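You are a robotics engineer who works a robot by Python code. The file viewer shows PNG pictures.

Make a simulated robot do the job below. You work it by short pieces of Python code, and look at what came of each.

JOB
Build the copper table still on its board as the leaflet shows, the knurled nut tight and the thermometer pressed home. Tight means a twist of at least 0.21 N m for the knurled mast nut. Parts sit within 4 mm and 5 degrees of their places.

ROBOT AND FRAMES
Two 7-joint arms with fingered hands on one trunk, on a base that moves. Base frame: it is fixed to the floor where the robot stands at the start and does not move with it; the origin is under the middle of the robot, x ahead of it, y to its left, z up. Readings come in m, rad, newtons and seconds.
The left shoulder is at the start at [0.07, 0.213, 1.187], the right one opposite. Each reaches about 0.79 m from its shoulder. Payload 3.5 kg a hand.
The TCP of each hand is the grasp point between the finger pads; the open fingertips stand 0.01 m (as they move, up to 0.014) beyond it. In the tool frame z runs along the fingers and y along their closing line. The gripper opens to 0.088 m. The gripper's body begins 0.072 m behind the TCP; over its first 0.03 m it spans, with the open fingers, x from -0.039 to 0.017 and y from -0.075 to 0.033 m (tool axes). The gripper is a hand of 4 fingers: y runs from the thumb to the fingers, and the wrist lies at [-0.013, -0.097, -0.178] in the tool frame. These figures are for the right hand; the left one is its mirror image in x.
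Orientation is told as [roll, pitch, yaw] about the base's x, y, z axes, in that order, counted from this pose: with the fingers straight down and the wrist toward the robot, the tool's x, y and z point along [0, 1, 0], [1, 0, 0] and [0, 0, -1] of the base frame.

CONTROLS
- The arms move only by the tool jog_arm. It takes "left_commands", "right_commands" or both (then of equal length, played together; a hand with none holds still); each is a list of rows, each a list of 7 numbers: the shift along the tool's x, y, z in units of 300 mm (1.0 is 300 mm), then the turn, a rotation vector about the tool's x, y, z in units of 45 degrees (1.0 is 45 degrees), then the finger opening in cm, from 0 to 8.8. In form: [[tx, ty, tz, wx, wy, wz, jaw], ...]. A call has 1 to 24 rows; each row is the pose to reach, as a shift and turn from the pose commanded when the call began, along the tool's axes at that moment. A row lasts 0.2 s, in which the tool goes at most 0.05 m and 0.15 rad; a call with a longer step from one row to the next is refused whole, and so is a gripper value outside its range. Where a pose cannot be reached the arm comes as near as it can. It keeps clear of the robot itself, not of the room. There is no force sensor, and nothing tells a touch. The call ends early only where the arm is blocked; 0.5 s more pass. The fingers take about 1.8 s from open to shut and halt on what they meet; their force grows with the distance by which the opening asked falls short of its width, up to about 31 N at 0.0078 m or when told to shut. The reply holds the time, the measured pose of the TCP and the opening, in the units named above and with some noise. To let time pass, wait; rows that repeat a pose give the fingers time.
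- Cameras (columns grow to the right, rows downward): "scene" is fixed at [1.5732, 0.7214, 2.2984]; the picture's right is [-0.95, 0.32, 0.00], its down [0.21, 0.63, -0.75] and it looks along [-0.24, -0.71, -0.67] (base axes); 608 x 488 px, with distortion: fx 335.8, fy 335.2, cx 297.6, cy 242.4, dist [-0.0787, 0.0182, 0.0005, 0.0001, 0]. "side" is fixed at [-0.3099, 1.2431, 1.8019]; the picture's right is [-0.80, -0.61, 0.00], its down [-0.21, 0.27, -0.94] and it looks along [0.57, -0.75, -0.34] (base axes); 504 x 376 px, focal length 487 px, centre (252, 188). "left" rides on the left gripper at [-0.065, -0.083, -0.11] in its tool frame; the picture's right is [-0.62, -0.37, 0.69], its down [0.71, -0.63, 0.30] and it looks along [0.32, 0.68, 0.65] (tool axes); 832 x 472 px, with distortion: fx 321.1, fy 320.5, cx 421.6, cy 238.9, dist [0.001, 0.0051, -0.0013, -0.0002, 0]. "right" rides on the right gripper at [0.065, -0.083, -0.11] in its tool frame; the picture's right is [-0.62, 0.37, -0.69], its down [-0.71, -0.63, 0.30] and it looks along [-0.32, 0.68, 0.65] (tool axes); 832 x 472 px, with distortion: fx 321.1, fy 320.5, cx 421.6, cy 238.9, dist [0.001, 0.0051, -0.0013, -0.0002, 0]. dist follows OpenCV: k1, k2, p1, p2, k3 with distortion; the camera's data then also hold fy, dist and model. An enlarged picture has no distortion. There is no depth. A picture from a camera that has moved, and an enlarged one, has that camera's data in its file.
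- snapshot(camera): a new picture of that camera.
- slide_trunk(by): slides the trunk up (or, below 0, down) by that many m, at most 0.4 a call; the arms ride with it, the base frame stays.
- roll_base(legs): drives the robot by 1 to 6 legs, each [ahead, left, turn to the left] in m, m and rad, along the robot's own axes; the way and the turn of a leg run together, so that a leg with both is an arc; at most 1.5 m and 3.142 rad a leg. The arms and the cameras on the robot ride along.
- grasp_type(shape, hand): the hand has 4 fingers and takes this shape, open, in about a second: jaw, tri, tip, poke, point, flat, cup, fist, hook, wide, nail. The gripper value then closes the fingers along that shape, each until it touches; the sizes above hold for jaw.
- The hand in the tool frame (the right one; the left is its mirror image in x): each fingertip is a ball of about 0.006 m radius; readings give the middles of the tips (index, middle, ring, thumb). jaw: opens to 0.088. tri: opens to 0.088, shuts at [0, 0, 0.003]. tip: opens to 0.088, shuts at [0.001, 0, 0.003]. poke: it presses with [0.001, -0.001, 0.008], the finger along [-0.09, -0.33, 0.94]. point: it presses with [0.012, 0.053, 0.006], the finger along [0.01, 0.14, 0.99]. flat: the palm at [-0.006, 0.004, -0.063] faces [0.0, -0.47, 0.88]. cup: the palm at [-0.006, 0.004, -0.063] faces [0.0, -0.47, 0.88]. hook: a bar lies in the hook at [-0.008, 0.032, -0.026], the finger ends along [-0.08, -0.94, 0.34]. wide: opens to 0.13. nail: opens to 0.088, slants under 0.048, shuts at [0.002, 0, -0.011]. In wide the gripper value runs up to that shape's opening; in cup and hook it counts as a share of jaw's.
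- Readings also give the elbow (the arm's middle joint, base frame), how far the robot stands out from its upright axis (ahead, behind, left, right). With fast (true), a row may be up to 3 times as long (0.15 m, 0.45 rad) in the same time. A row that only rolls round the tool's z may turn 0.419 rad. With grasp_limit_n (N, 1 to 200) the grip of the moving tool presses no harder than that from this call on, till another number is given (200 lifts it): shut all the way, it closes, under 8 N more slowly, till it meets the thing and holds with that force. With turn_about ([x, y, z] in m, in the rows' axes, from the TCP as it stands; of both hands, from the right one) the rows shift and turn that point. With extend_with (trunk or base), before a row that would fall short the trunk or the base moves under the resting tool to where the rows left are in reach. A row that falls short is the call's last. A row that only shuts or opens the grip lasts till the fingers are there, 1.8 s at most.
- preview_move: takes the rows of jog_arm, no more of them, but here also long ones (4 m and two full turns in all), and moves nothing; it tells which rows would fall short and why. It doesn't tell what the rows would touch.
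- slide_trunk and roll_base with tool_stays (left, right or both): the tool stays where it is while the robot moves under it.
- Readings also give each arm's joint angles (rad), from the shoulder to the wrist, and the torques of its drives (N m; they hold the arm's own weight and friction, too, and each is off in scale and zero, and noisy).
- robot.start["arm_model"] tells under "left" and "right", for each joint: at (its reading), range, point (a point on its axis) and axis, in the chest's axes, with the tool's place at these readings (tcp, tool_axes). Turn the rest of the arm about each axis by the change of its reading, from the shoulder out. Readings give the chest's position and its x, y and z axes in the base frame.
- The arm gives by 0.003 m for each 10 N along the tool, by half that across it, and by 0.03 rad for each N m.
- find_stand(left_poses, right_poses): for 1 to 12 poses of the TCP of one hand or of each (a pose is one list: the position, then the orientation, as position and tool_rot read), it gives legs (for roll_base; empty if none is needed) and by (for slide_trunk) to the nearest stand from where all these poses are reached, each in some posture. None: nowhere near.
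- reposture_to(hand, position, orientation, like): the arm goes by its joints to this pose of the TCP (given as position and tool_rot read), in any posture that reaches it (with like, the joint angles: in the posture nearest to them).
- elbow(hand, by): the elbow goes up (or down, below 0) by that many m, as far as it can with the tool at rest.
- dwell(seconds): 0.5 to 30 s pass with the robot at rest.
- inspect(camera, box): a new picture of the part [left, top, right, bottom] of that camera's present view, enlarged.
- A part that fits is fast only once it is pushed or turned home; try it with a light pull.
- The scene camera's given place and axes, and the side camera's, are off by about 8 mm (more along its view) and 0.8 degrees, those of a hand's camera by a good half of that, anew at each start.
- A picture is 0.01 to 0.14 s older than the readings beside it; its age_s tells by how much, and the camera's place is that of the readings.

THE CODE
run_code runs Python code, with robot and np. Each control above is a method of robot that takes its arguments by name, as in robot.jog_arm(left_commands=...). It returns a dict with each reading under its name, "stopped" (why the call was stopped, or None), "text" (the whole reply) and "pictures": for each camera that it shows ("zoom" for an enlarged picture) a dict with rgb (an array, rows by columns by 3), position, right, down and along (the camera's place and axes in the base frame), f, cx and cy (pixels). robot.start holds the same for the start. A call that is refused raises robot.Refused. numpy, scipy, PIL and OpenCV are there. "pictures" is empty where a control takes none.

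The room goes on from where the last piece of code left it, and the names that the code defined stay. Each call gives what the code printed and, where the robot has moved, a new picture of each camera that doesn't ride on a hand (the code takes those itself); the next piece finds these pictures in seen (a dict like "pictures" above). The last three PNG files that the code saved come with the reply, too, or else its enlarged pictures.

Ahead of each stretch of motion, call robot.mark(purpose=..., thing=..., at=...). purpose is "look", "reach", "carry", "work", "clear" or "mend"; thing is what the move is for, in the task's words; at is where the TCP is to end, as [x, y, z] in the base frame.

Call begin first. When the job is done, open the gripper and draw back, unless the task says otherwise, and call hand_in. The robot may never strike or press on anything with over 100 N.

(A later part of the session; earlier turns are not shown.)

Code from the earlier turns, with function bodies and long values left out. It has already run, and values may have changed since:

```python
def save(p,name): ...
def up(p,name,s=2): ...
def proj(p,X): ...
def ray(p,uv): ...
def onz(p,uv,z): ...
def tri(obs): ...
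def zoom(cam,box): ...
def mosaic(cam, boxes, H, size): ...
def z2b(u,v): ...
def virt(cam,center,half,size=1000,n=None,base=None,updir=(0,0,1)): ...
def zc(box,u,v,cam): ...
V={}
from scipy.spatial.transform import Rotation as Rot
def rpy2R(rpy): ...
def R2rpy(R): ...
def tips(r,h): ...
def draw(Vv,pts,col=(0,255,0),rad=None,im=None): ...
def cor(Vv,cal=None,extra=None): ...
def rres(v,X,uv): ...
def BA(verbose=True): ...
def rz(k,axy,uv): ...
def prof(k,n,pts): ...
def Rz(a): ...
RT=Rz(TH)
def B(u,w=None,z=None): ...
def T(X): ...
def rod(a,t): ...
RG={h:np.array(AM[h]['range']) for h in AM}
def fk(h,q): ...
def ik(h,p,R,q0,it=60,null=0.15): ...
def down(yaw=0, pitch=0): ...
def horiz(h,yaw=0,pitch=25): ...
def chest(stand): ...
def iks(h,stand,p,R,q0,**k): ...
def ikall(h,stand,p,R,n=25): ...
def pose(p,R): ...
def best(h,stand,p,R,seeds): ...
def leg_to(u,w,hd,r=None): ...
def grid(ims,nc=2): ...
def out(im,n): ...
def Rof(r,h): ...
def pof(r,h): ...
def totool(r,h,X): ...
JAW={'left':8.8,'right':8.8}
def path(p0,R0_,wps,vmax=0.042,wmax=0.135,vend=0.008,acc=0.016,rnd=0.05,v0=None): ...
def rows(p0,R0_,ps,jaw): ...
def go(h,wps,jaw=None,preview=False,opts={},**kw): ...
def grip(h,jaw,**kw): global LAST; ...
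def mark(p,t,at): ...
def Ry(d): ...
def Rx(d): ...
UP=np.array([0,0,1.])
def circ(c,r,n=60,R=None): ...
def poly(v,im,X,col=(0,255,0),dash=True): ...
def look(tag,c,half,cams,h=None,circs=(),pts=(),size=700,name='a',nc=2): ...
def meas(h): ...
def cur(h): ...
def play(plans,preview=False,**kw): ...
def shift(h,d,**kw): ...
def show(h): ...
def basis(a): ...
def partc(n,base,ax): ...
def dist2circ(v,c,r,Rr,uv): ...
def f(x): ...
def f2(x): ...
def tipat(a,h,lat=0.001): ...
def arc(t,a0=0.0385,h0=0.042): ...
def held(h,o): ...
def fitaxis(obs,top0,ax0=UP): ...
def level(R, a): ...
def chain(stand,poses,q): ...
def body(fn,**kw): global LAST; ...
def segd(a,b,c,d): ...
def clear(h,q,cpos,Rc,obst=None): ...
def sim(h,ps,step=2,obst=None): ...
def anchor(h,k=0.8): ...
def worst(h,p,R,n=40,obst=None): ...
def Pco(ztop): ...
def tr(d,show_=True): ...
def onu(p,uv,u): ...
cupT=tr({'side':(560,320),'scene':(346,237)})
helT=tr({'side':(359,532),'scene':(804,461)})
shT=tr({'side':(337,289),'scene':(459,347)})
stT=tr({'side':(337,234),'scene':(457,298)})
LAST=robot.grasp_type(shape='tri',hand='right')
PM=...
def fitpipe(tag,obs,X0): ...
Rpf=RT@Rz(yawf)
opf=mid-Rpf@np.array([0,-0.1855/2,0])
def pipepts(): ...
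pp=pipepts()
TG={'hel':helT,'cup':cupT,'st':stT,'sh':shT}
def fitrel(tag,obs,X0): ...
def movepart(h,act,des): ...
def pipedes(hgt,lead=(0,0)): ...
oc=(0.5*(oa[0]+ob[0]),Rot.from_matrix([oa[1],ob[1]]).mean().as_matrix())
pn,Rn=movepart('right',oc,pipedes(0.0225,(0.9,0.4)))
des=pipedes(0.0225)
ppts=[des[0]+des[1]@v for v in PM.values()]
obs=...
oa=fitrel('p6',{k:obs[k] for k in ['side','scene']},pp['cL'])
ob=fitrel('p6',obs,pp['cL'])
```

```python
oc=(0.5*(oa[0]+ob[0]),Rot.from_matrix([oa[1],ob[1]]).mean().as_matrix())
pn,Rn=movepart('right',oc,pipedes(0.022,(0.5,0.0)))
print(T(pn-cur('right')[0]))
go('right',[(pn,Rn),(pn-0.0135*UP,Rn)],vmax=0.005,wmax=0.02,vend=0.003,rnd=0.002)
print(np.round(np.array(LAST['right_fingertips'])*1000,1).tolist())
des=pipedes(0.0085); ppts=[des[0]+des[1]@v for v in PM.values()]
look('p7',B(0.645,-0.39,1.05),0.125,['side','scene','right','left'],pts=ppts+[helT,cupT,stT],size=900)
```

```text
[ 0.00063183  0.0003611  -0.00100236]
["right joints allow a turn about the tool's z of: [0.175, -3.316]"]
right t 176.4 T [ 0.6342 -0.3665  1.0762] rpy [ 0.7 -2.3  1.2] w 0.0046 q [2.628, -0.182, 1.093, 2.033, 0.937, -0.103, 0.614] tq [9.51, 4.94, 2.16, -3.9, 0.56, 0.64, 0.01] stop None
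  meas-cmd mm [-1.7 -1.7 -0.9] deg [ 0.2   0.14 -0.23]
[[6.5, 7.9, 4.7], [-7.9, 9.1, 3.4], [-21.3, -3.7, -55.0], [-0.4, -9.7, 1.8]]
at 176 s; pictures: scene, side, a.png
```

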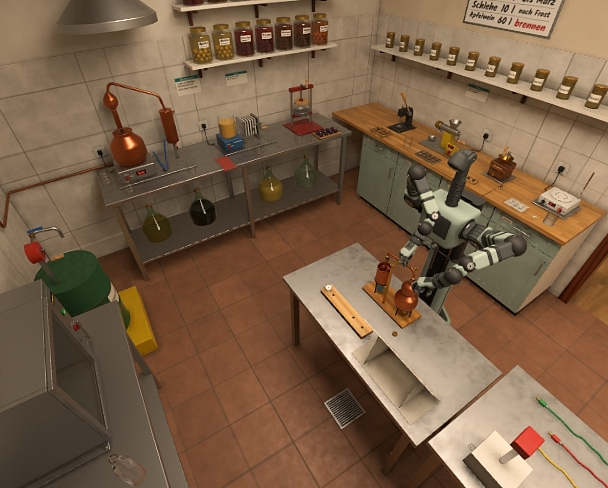

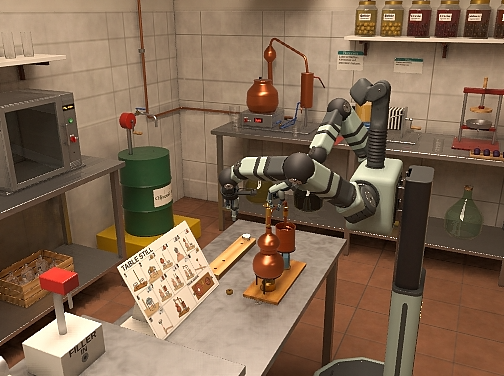

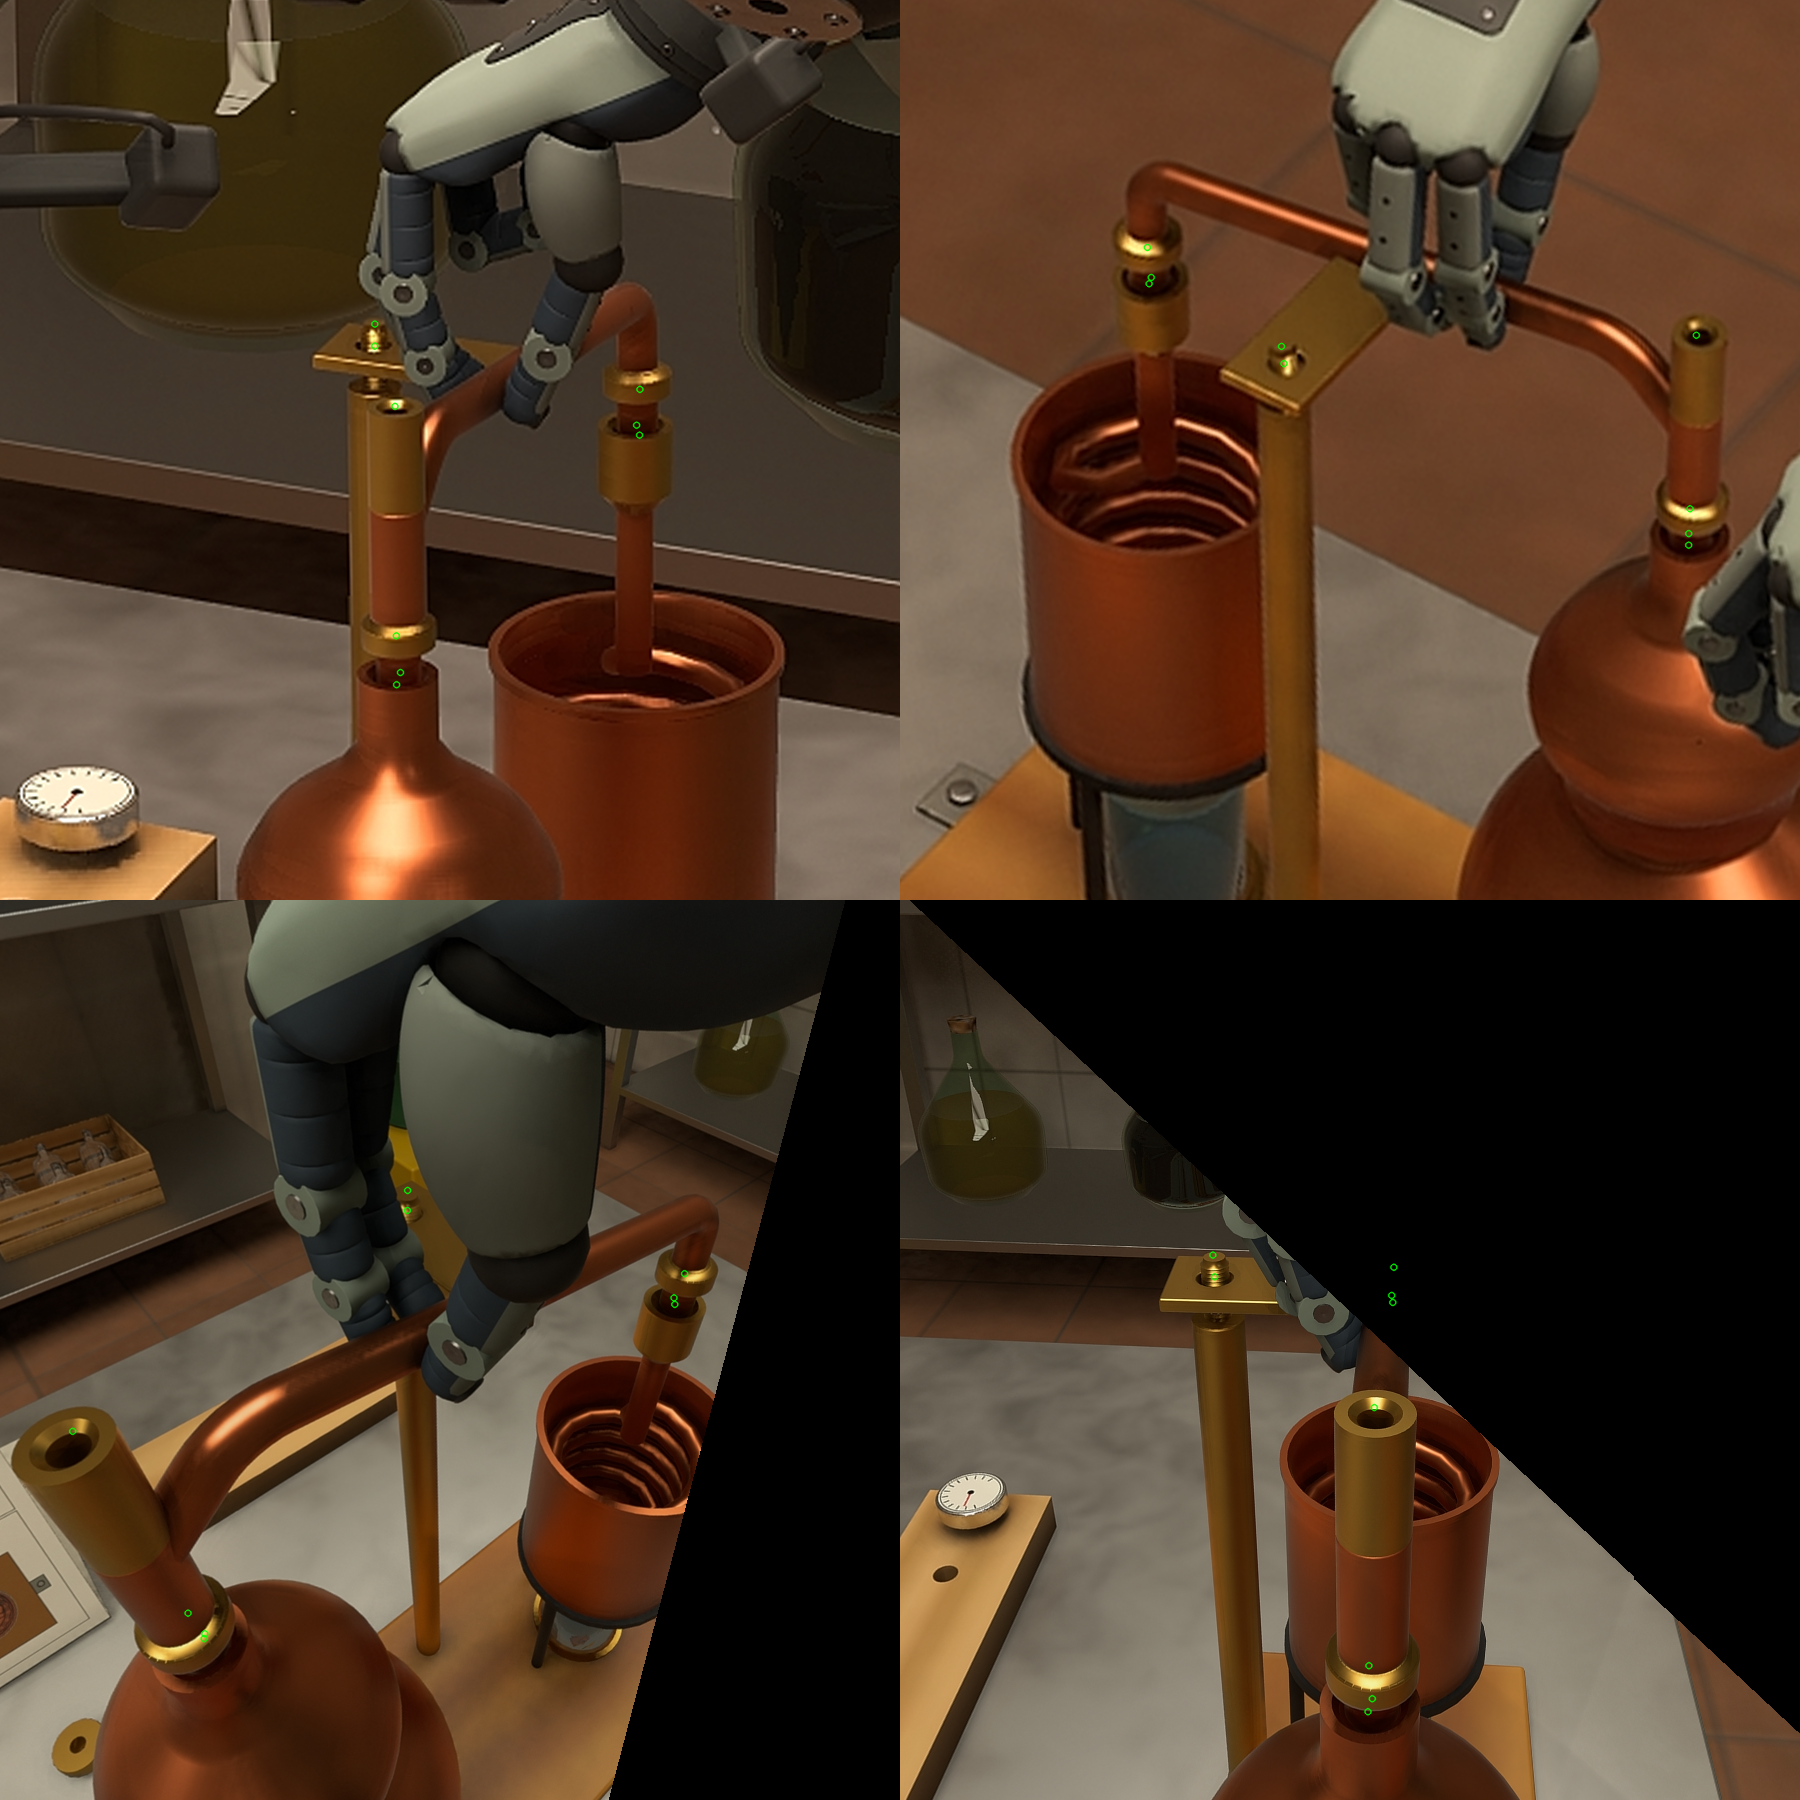

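```python
shift('right',-0.0098*UP,vmax=0.004,vend=0.002)
print(np.round(np.array(LAST['right_fingertips'])*1000,1).tolist())
des=pipedes(0.0); ppts=[des[0]+des[1]@v for v in PM.values()]
look('p8',B(0.645,-0.39,1.05),0.125,['side','scene','right','left'],size=900)
```

```text
["right joints allow a turn about the tool's z of: [0.175, -3.316]"]
right t 177.5 T [ 0.6353 -0.3662  1.0675] rpy [ 0.7 -2.6  1.2] w 0.0046 q [2.611, -0.197, 1.082, 2.04, 0.934, -0.077, 0.634] tq [8.64, 4.44, 2.01, -3.37, 0.43, 0.34, -0.08] stop None
  meas-cmd mm [-0.6 -1.5  0.2] deg [ 0.26 -0.09 -0.22]
[[6.5, 7.9, 4.7], [-7.9, 9.1, 3.4], [-21.3, -3.7, -55.0], [-0.4, -9.7, 1.8]]
at 178 s; pictures: scene, side, a.png
```

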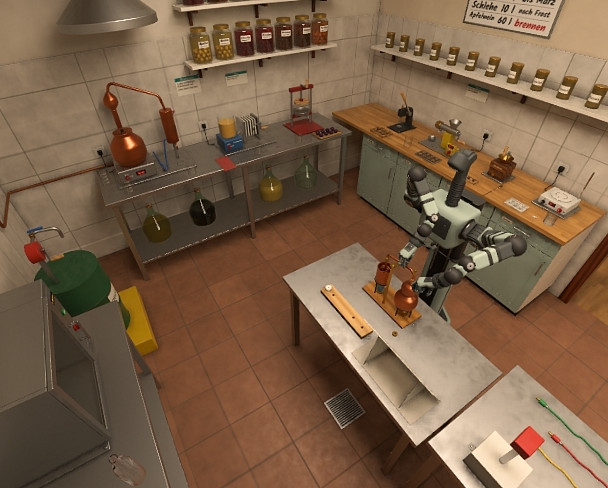

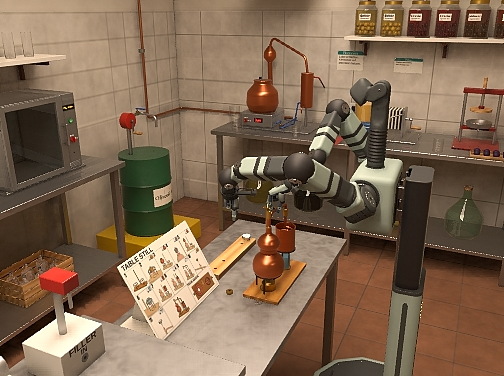

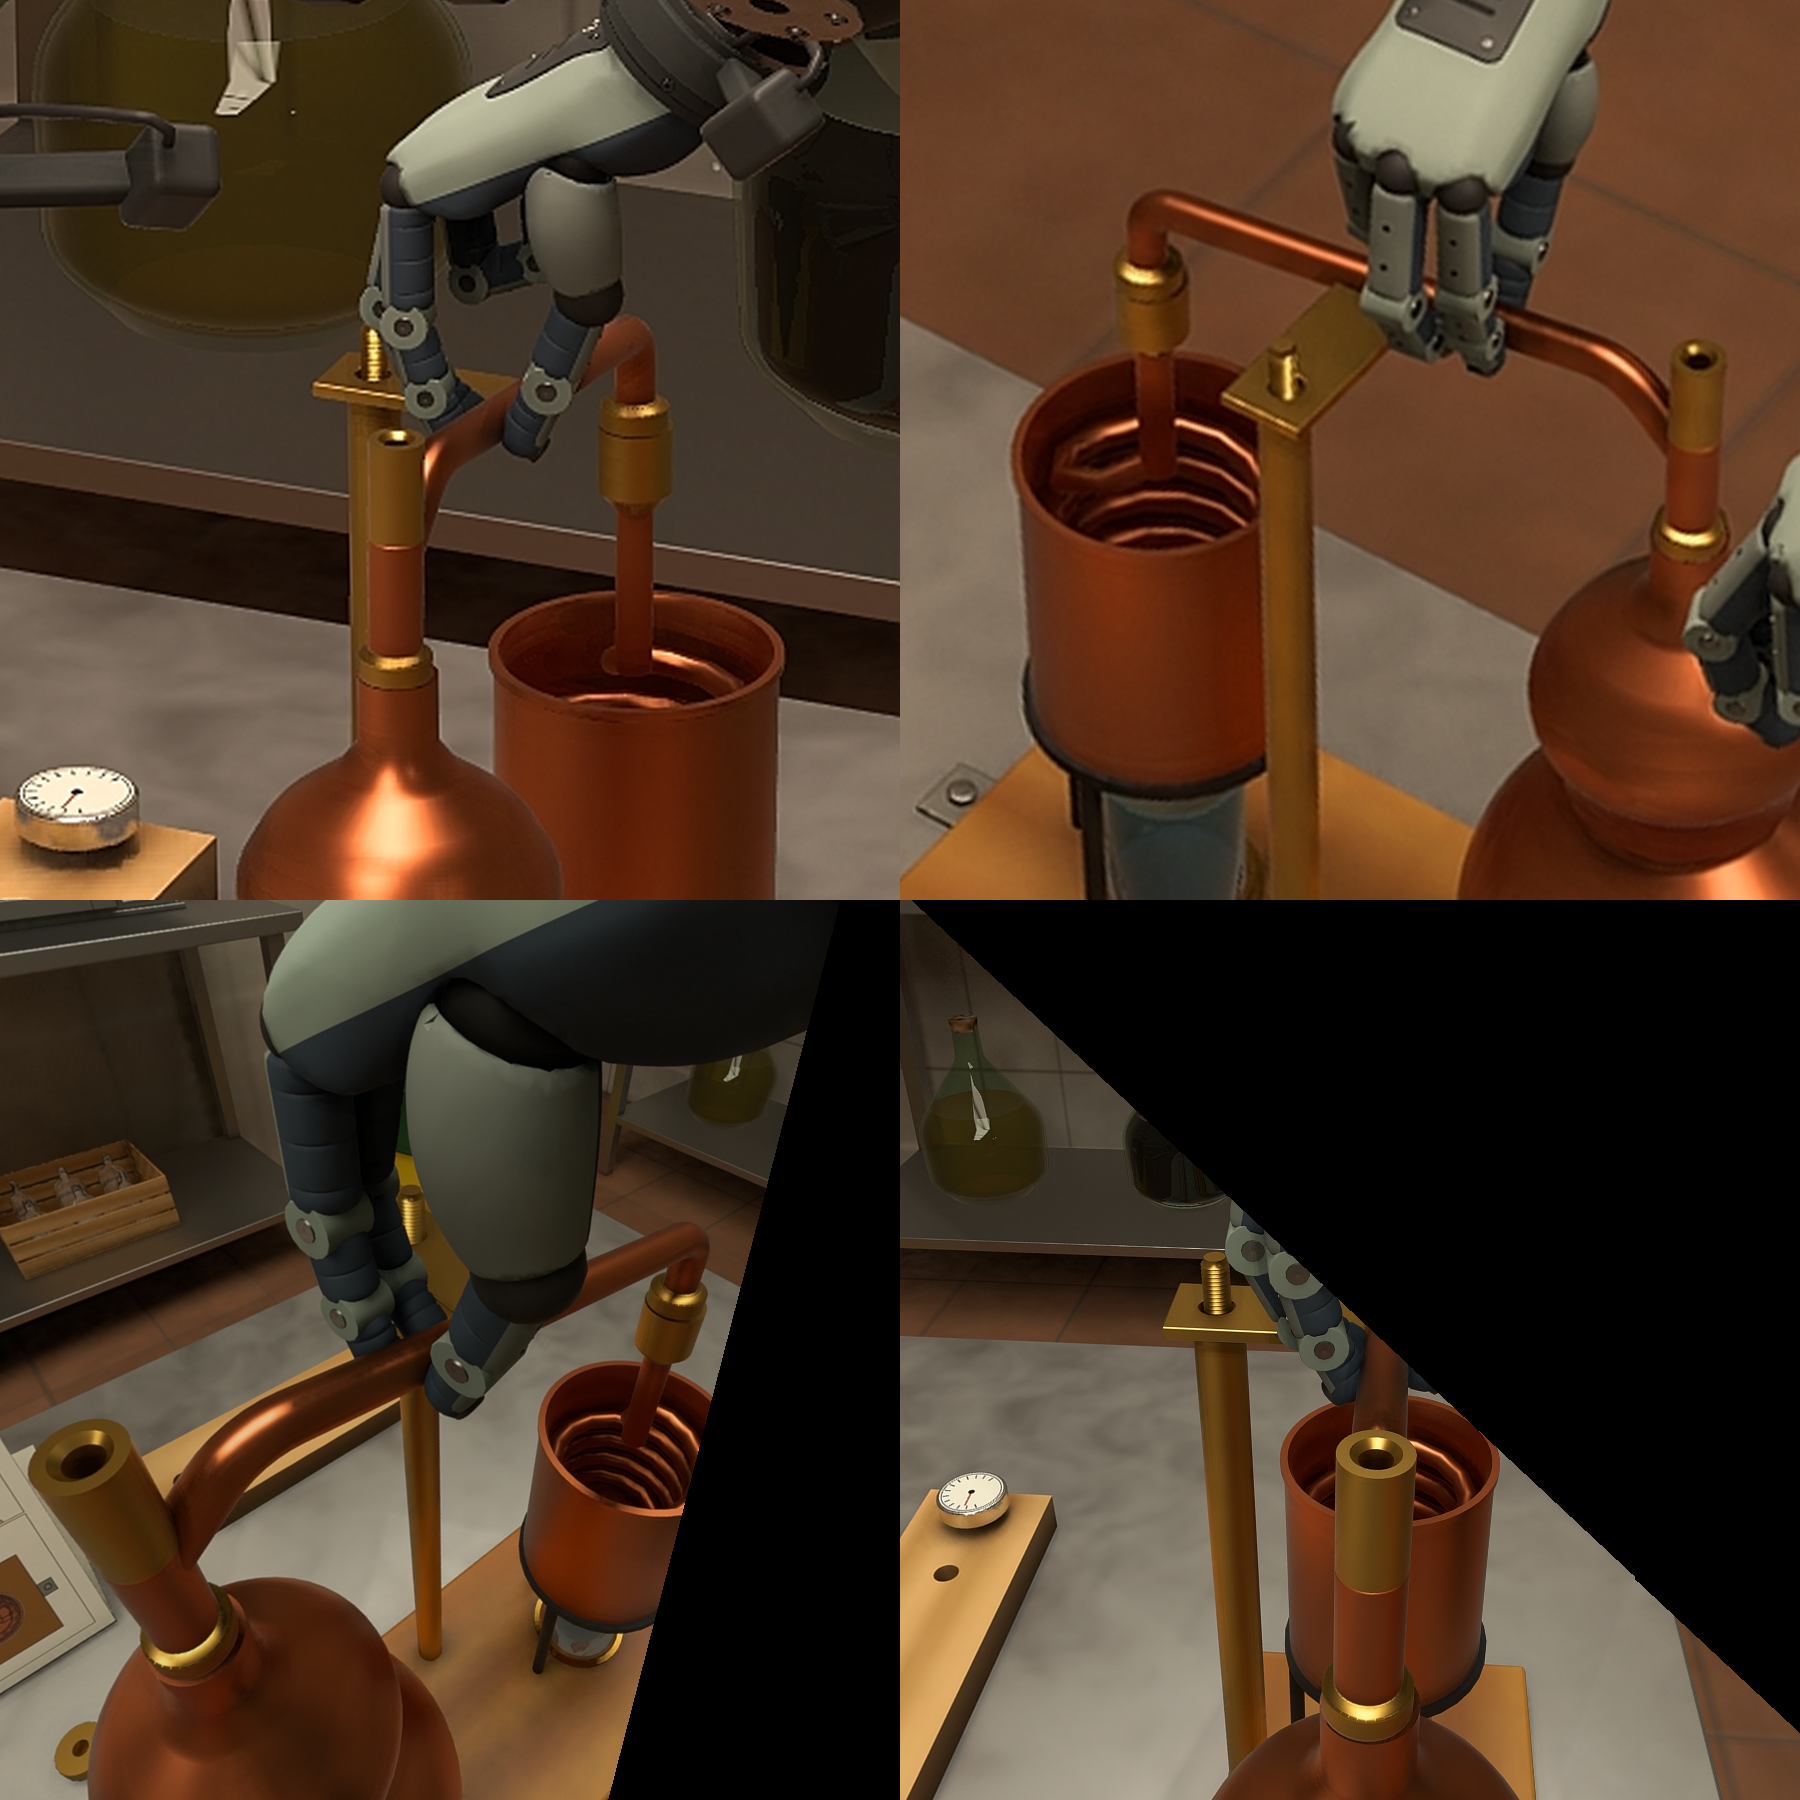

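```python
p,R=cur('right')
Rth=down(20)
pw=B(0.888,-0.644,0.90)
wps=[(np.r_[p[:2],1.145],R),(B(0.81,-0.61,1.12),down(15)),(pw,Rth)]
ps=path(p,R,wps,rnd=[0.04,0.09]); n=len(ps)
jw=[2.6]*3+list(np.linspace(2.6,5.8,n-6))+[5.8]*3
play({'right':(ps,jw)},preview=True)
for q_,R_ in ps: print(T(q_).round(3),end=' ')
mark('clear','pipe',pw)
grip('right',2.6)
play({'right':(ps,jw)}); JAW['right']=5.8
look('p9',B(0.645,-0.39,1.05),0.125,['side','scene'],size=900)
look('n0',B(0.7655,-0.2137,0.752),0.04,['side','scene','left'],size=600,name='b',nc=3)
```

```text
16 rows; every row is in reach
right fingertips at the last pose, as now bent (base frame): [[1.009, -0.425, 0.896], [1.018, -0.437, 0.897], [1.014, -0.456, 0.954], [0.998, -0.441, 0.897]]
[ 0.636 -0.365  1.083] [ 0.636 -0.365  1.113] [ 0.65  -0.385  1.141] [ 0.674 -0.418  1.14 ] [ 0.697 -0.451  1.136] [ 0.721 -0.484  1.133] [ 0.744 -0.517  1.129] [ 0.768 -0.55   1.125] [ 0.792 -0.581  1.113] [ 0.814 -0.604  1.089] [ 0.832 -0.619  1.056] [ 0.846 -0.626  1.018] [ 0.86  -0.632  0.98 ] [ 0.873 -0.637  0.943] [ 0.883 -0.642  0.914] [ 0.888 -0.644  0.9  ] right t 179.0 T [ 0.6346 -0.3658  1.0667] rpy [ 0.7 -2.5  1.2] w 0.0258 q [2.608, -0.199, 1.08, 2.037, 0.932, -0.077, 0.63] tq [9.25, 5.03, 1.91, -3.59, 0.47, 0.34, -0.03] stop None
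[[6.7, 20.0, 2.2], [-7.0, 18.9, 3.1], [-20.9, -6.4, -47.3], [0.1, -20.1, 2.1]]
["right joints allow a turn about the tool's z of: [1.396, -0.873]"]
right t 182.6 T [ 0.8888 -0.6455  0.8989] rpy [-0.1 -0.2 20.3] w 0.0564 q [1.888, 0.459, 0.503, 1.258, 0.194, -0.113, -0.824] tq [17.05, -1.82, 3.96, -3.07, -0.59, 0.19, -0.04] stop None
  meas-cmd mm [ 0.8 -1.5 -1.1] deg [ 0.03 -0.23  0.34]
at 183 s; pictures: scene, side, a.png, b.png
```

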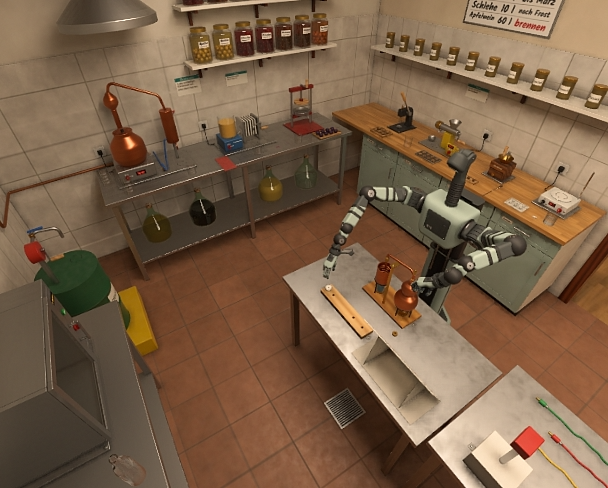

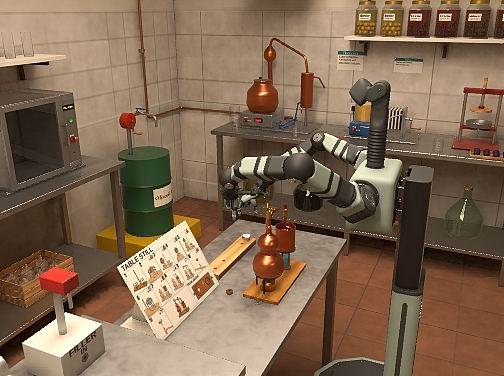

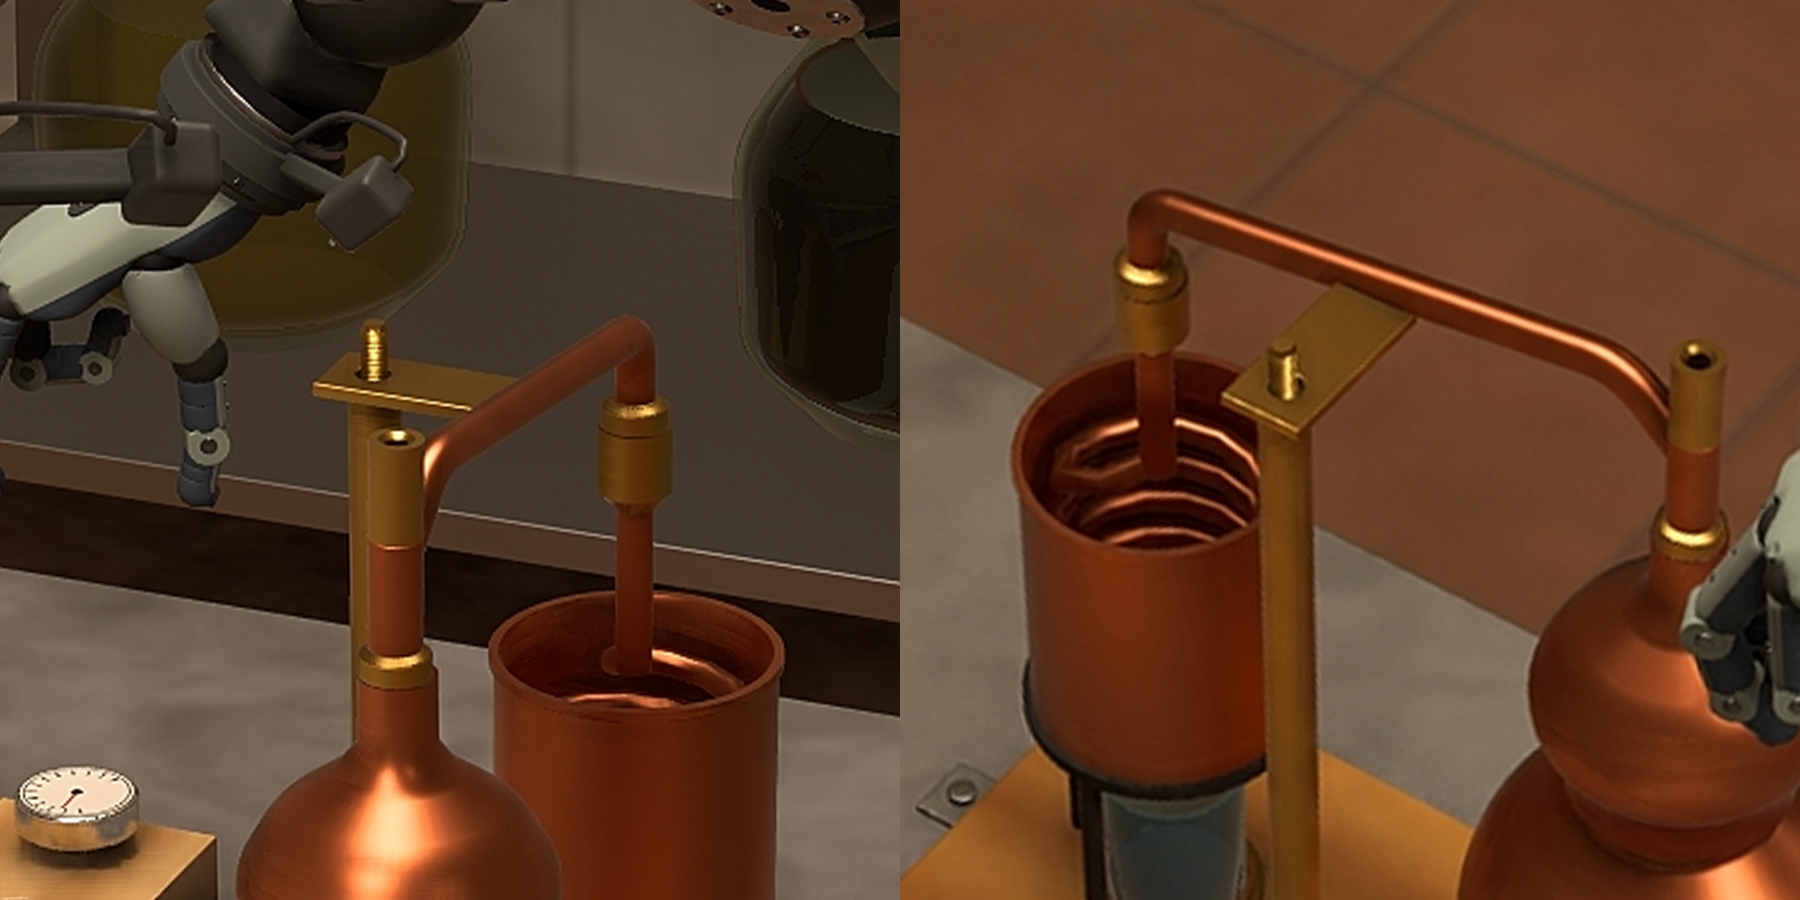

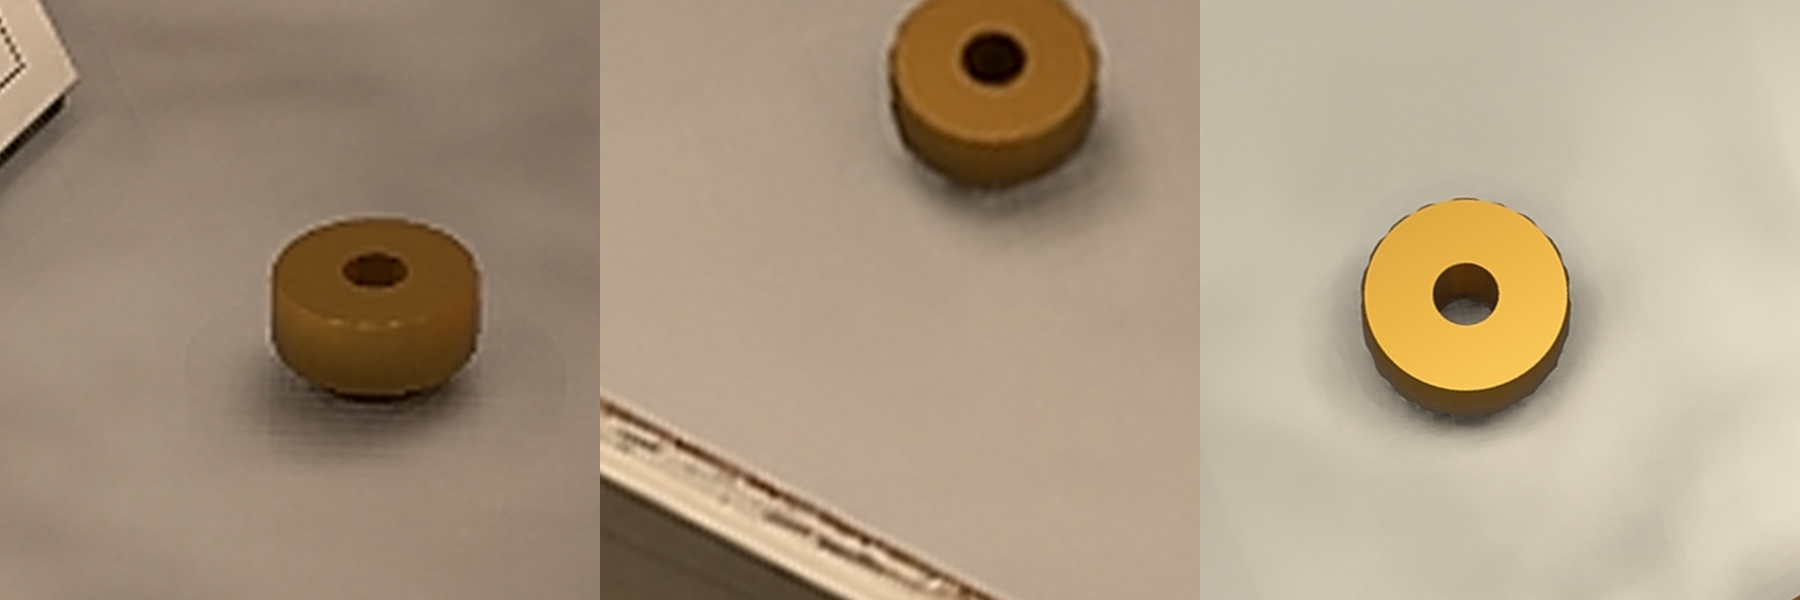

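```python
cv={k:cor(V['n0',k]) for k in ['side','scene','left']}
nut0=tr({'side':(375,270),'scene':(394,58)})
tr({'side':(375,270),'scene':(394,58),'left':(266,294)})
cv={k:cor(V['p9',k]) for k in ['side','scene']}
portT=tr({'side':(396,439),'scene':(798,358)})
holeT=tr({'side':(374,374),'scene':(385,385)})
tr({'side':(374,324),'scene':(382,346)})
pn=nut0-0.002*UP
print(worst('left',pn,down(-65)))
ps_=np.r_[stT[:2],1.075]
for y in [60,40,20,0,-30,-60,-90,-120,-150,-180]:
    try: print(y,end=' '); worst('left',ps_,down(y),n=14)
    except Exception as e: print('none')
print(RG['left'])
v=virt('side',B(0.90,-0.09,0.86),(0.19,0.17),size=1600); out(v['rgb'],'a')
```

```text
[ 0.765  -0.2138  0.757 ] [0. 0.]
[ 0.7653 -0.2146  0.7568] [0.3 0.8 1. ]
[ 0.6324 -0.2965  1.0901] [0.1 0.1]
[ 0.6817 -0.3984  1.0625] [0.1 0.1]
[ 0.6819 -0.3989  1.0772] [0. 0.]
[(-0.41, -1.02, 0.44, 68), (-0.01, -0.72, 0.67, 68), (0.27, -0.44, 0.79, 68), (0.35, -0.35, 0.82, 68), (0.37, -0.33, 0.83, 68), (0.4, -0.3, 0.84, 68), (0.47, -0.23, 0.87, 68), (0.52, -0.18, 0.88, 68), (0.53, -0.17, 0.89, 68), (0.58, -0.12, 0.9, 68), (0.6, -0.1, 0.91, 68), (0.65, -0.05, 0.92, 68), (0.7, 0.0, 0.94, 68), (0.77, 0.07, 0.96, 68), (0.8, 0.1, 0.97, 68), (0.81, 0.1, 0.97, 68), (1.11, 0.37, 0.93, 68), (1.23, 0.47, 0.84, 68)]
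68
60 [(0.81, 1.14, 0.0, 76), (0.83, 1.18, 0.01, 76), (0.86, 1.22, 0.03, 76), (0.96, 1.4, 0.07, 76), (1.0, 1.47, 0.0, 76), (1.0, 1.47, 0.0, 76)]
40 [(0.77, 0.85, 0.06, 76), (0.79, 0.89, 0.07, 76), (0.92, 1.11, 0.16, 76), (0.95, 1.17, 0.18, 76), (0.97, 1.19, 0.19, 76), (1.0, 1.24, 0.21, 76), (1.03, 1.3, 0.17, 76), (1.14, 1.44, 0.02, 76), (1.14, 1.45, 0.02, 76)]
20 [(0.58, 0.37, 0.0, 76), (0.64, 0.49, 0.06, 76), (0.8, 0.78, 0.21, 76), (0.8, 0.78, 0.22, 76), (0.83, 0.83, 0.23, 76), (0.83, 0.83, 0.24, 76), (0.94, 1.0, 0.31, 76), (0.94, 1.0, 0.31, 76), (0.95, 1.01, 0.32, 76), (1.15, 1.29, 0.18, 76), (1.25, 1.42, 0.05, 76), (1.29, 1.47, 0.0, 76)]
0 [(0.42, 0.05, 0.0, 76), (0.67, 0.49, 0.22, 76), (0.72, 0.57, 0.26, 76), (0.8, 0.67, 0.32, 76), (0.9, 0.81, 0.4, 76), (0.9, 0.82, 0.4, 76), (0.93, 0.86, 0.43, 76), (0.95, 0.89, 0.44, 76), (1.06, 1.02, 0.44, 76), (1.19, 1.17, 0.29, 76), (1.19, 1.18, 0.29, 76), (1.23, 1.22, 0.25, 76), (1.46, 1.47, 0.0, 76), (1.46, 1.47, 0.0, 76)]
-30 [(0.24, -0.28, 0.14, 76), (0.27, -0.24, 0.15, 76), (0.57, 0.2, 0.29, 76), (0.68, 0.35, 0.35, 76), (0.69, 0.37, 0.36, 76), (0.7, 0.38, 0.37, 76), (0.87, 0.58, 0.43, 76), (1.11, 0.82, 0.44, 76), (1.11, 0.82, 0.44, 76), (1.27, 0.97, 0.46, 76), (1.33, 1.02, 0.44, 76), (1.66, 1.3, 0.16, 76), (1.85, 1.46, 0.01, 76)]
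-60 [(-0.17, -0.97, 0.0, 76), (0.25, -0.38, 0.31, 76), (0.31, -0.3, 0.32, 76), (0.85, 0.38, 0.55, 76), (0.86, 0.38, 0.55, 76), (0.92, 0.45, 0.55, 76), (1.02, 0.54, 0.56, 76), (1.12, 0.64, 0.56, 76), (1.15, 0.67, 0.56, 76), (1.17, 0.69, 0.57, 76), (1.19, 0.7, 0.57, 76), (1.3, 0.8, 0.58, 76), (1.38, 0.87, 0.58, 76), (1.53, 0.98, 0.48, 76)]
-90 [(0.23, -0.59, 0.45, 76), (0.35, -0.4, 0.48, 76), (0.55, -0.12, 0.54, 76), (0.62, -0.02, 0.57, 76), (0.67, 0.05, 0.59, 76), (0.74, 0.15, 0.62, 76), (0.77, 0.19, 0.64, 76), (0.8, 0.22, 0.65, 76), (0.85, 0.29, 0.68, 76), (0.87, 0.32, 0.69, 76), (0.93, 0.38, 0.72, 76), (1.12, 0.6, 0.78, 76), (1.18, 0.66, 0.79, 76), (1.21, 0.69, 0.77, 76)]
-120 [(-0.16, -1.47, 0.0, 76), (-0.15, -1.45, 0.01, 76), (0.4, -0.53, 0.5, 76), (0.45, -0.44, 0.53, 76), (0.76, 0.17, 0.66, 76), (0.79, 0.21, 0.66, 76), (0.82, 0.28, 0.67, 76), (0.88, 0.38, 0.69, 76), (0.97, 0.55, 0.7, 76), (1.12, 0.8, 0.67, 76), (1.13, 0.81, 0.65, 76), (1.25, 0.99, 0.48, 76), (1.31, 1.07, 0.39, 76)]
-150 [(0.3, 1.47, 0.0, 76), (0.5, -0.54, 0.43, 76), (0.57, -0.24, 0.44, 76), (0.59, -0.15, 0.44, 76), (0.6, -0.1, 0.44, 76), (0.67, 0.15, 0.44, 76), (0.7, 0.27, 0.44, 76), (0.75, 0.49, 0.43, 76), (0.75, 0.49, 0.43, 76), (0.77, 0.58, 0.37, 76), (0.77, 0.61, 0.35, 76), (0.82, 0.98, 0.02, 76), (0.82, 1.0, 0.0, 76)]
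-180 [(0.42, 0.73, 0.06, 76), (0.48, -0.38, 0.26, 76), (0.48, -0.36, 0.26, 76), (0.48, -0.26, 0.25, 76), (0.48, 0.36, 0.0, 76), (0.49, -0.57, 0.25, 76), (0.49, 0.13, 0.2, 76), (0.49, 0.14, 0.2, 76), (0.49, 0.24, 0.11, 76), (0.6, -0.89, 0.13, 76)]
[[-1.15192  2.96706]
 [-0.40143  2.56563]
 [-2.56563  2.56563]
 [ 0.03491  2.51327]
 [-1.46608  1.46608]
 [-2.00713  2.00713]
 [-3.00197  3.00197]]
at 183 s; pictures: a.png
```

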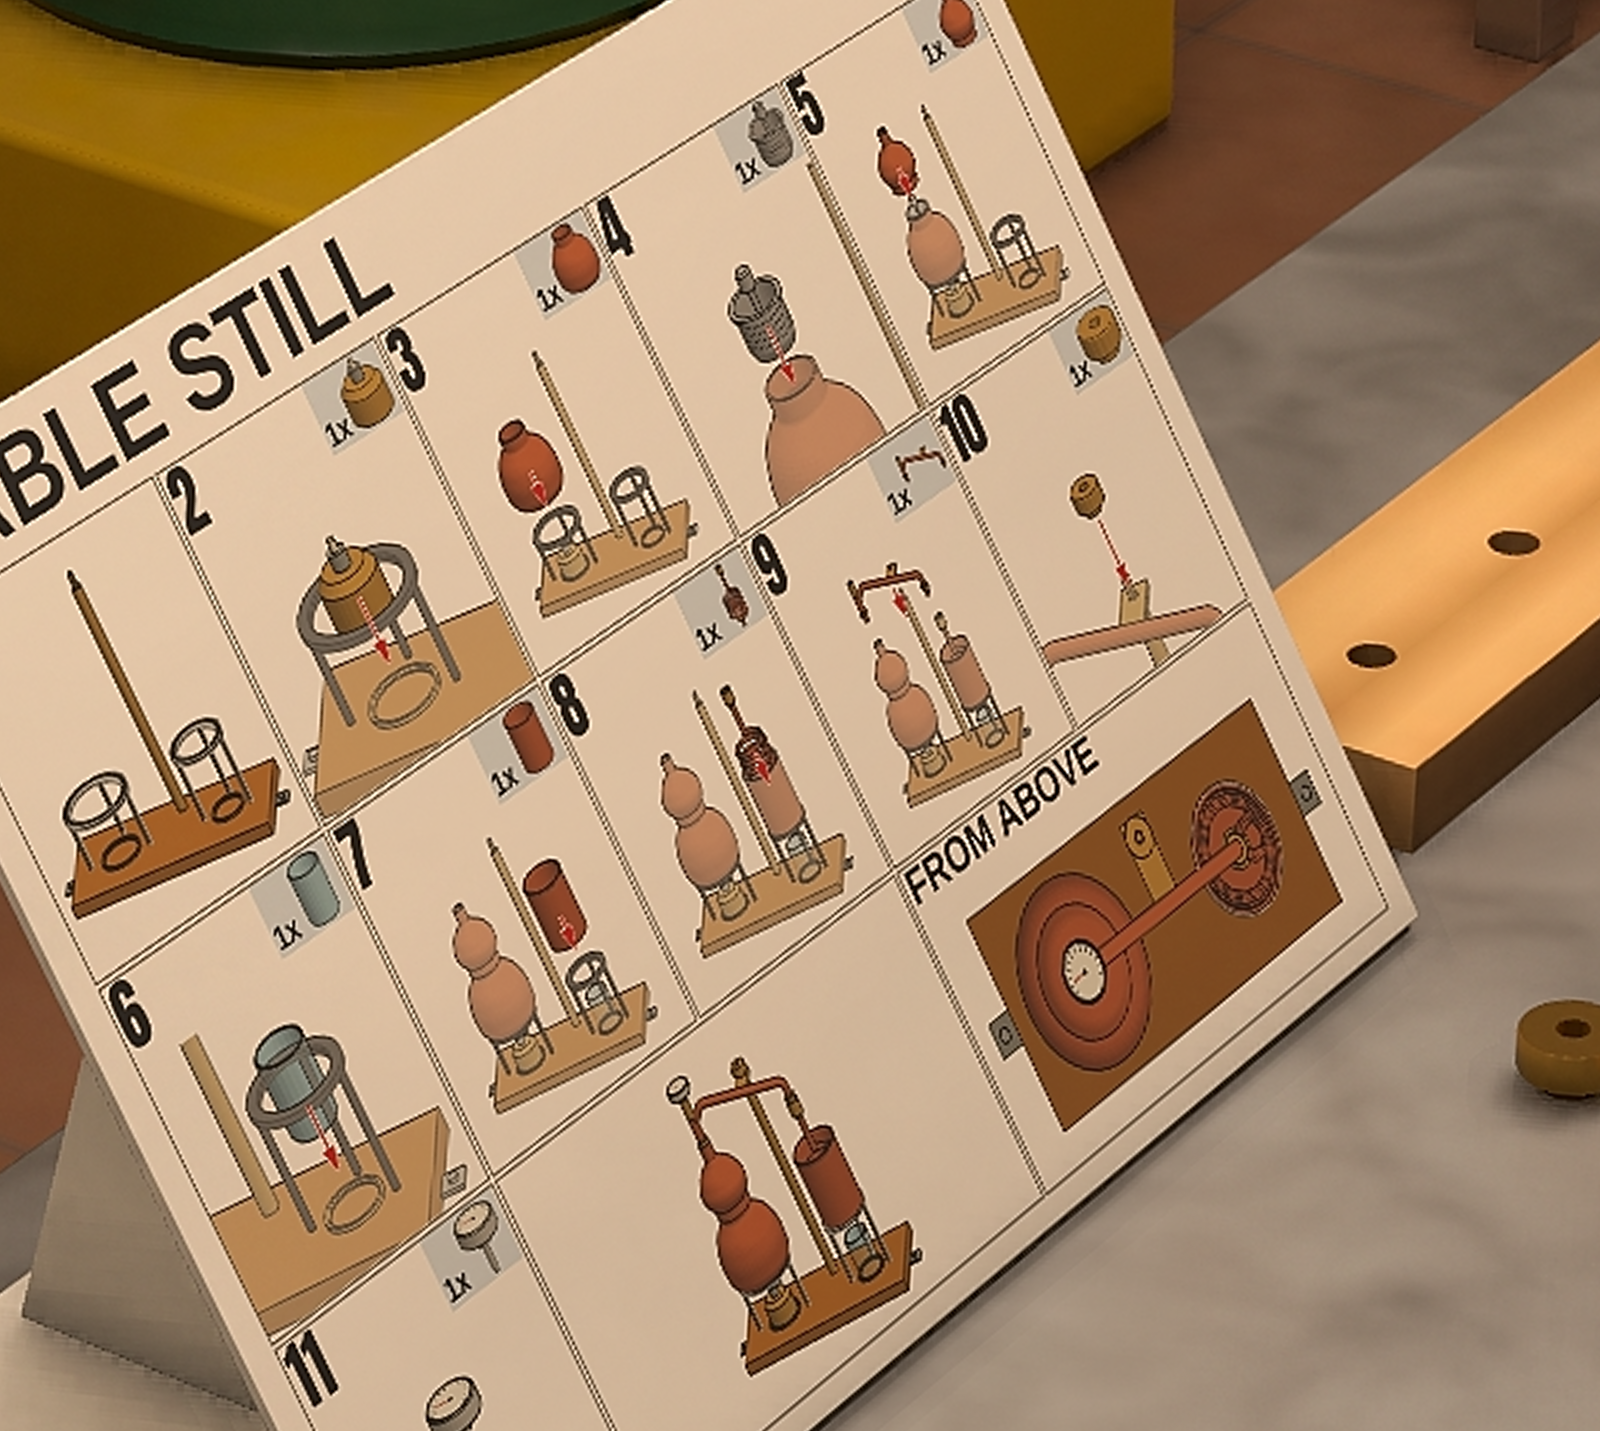

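```python
Rn=down(-65)
pn=np.r_[nut0[:2],0.7545]-Rn@np.array([0,0.0005,0])
anchor('left')
wps=[(pn+0.15*UP,Rn),(pn+0.025*UP,Rn)]
go('left',wps,preview=True)
mark('reach','knurled mast nut',pn)
go('left',wps,jaw=4.2)
look('n1',nut0+0.008*UP,0.05,['side','scene','left'],h='left',circs=[(nut0,0.0144),(nut0,0.0045)],size=600,nc=3)
```

```text
10 rows; every row is in reach
left fingertips at the last pose, as now bent (base frame): [[0.803, -0.066, 0.777], [0.814, -0.057, 0.777], [0.805, -0.023, 0.827], [0.775, -0.018, 0.777]]
["left joints allow a turn about the tool's z of: [0.873, -2.618]"]
left t 185.8 T [ 0.763  -0.2121  0.7809] rpy [  0.    0.1 -64.9] w 0.0416 q [1.569, 0.555, 0.593, 1.199, -0.052, -0.466, -1.688] tq [21.03, 0.68, 2.5, -1.28, -0.78, 0.02, 0.17] stop None
  meas-cmd mm [-1.8  1.3  1.4] deg [0.1  0.05 0.09]
at 186 s; pictures: scene, side, a.png
```

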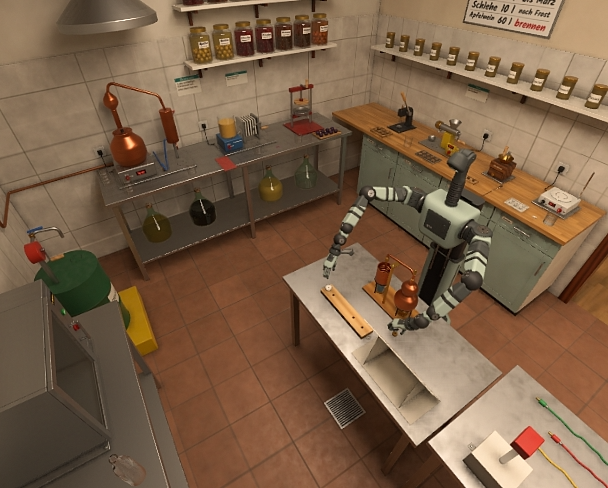

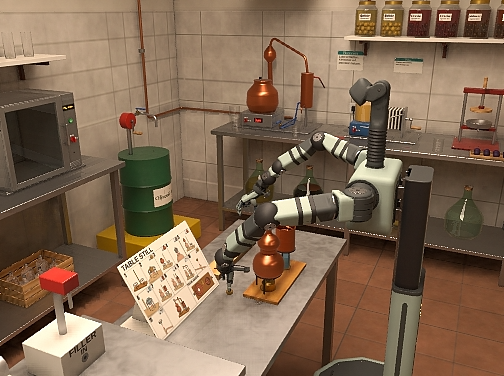

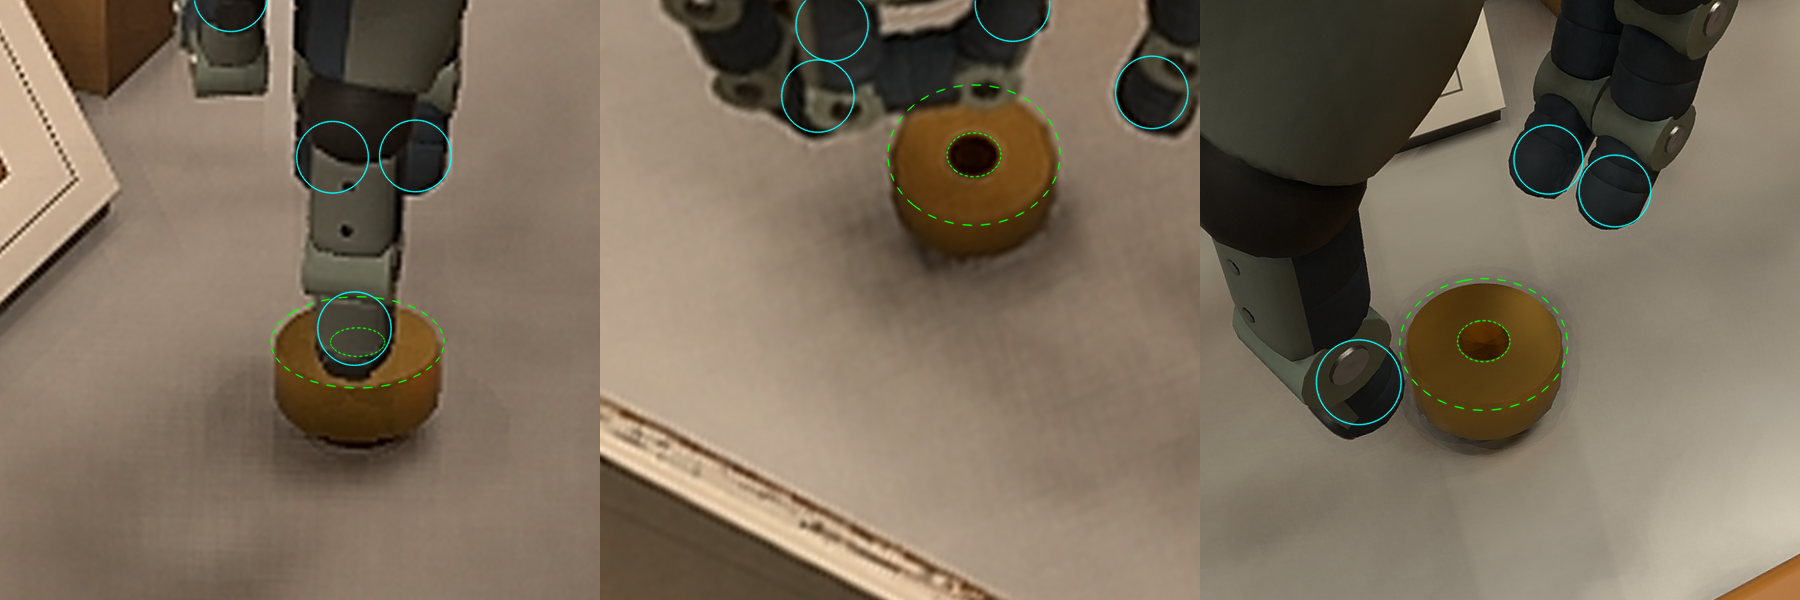

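```python
anchor('left',1.0)
go('left',[(pn-0.0003*UP,Rn)],jaw=3.8,vmax=0.012,vend=0.004)
e=T(meas('left')[0]-pn); print(e)
if np.abs(e).max()<0.0018:
    grip('left',0,grasp_limit_n=12)
print((tips(LAST,'left')@RT).round(4))
look('n2',nut0,0.04,['side','scene','left'],h='left',circs=[(nut0,0.0137),(nut0,0.0045)],size=600,nc=3)
```

```text
["left joints allow a turn about the tool's z of: [0.698, -2.618]"]
left t 186.7 T [ 0.7662 -0.2128  0.7531] rpy [  0.    0.1 -64.9] w 0.0371 q [1.475, 0.513, 0.609, 1.087, -0.089, -0.489, -1.682] tq [21.46, 0.66, 2.4, -0.95, -0.81, 0.05, 0.06] stop None
  meas-cmd mm [ 1.4  0.5 -1.1] deg [0.1  0.05 0.09]
[ 0.00140792  0.00053516 -0.0014    ]
left t 188.0 T [ 0.7659 -0.2129  0.7531] rpy [  0.    0.2 -64.9] w 0.0221 q [1.477, 0.513, 0.607, 1.091, -0.087, -0.485, -1.682] tq [21.62, 0.61, 2.64, -1.07, -0.81, 0.07, 0.13] stop None
[[-8.0, 17.4, 3.2], [6.6, 16.0, 2.9], [21.6, -6.2, -47.3], [0.3, -16.7, 2.3]]
[[ 0.766  -0.232   0.7498]
 [ 0.7787 -0.2246  0.7501]
 [ 0.7829 -0.1983  0.8004]
 [ 0.7591 -0.1976  0.7509]]
at 188 s; pictures: scene, side, a.png
```

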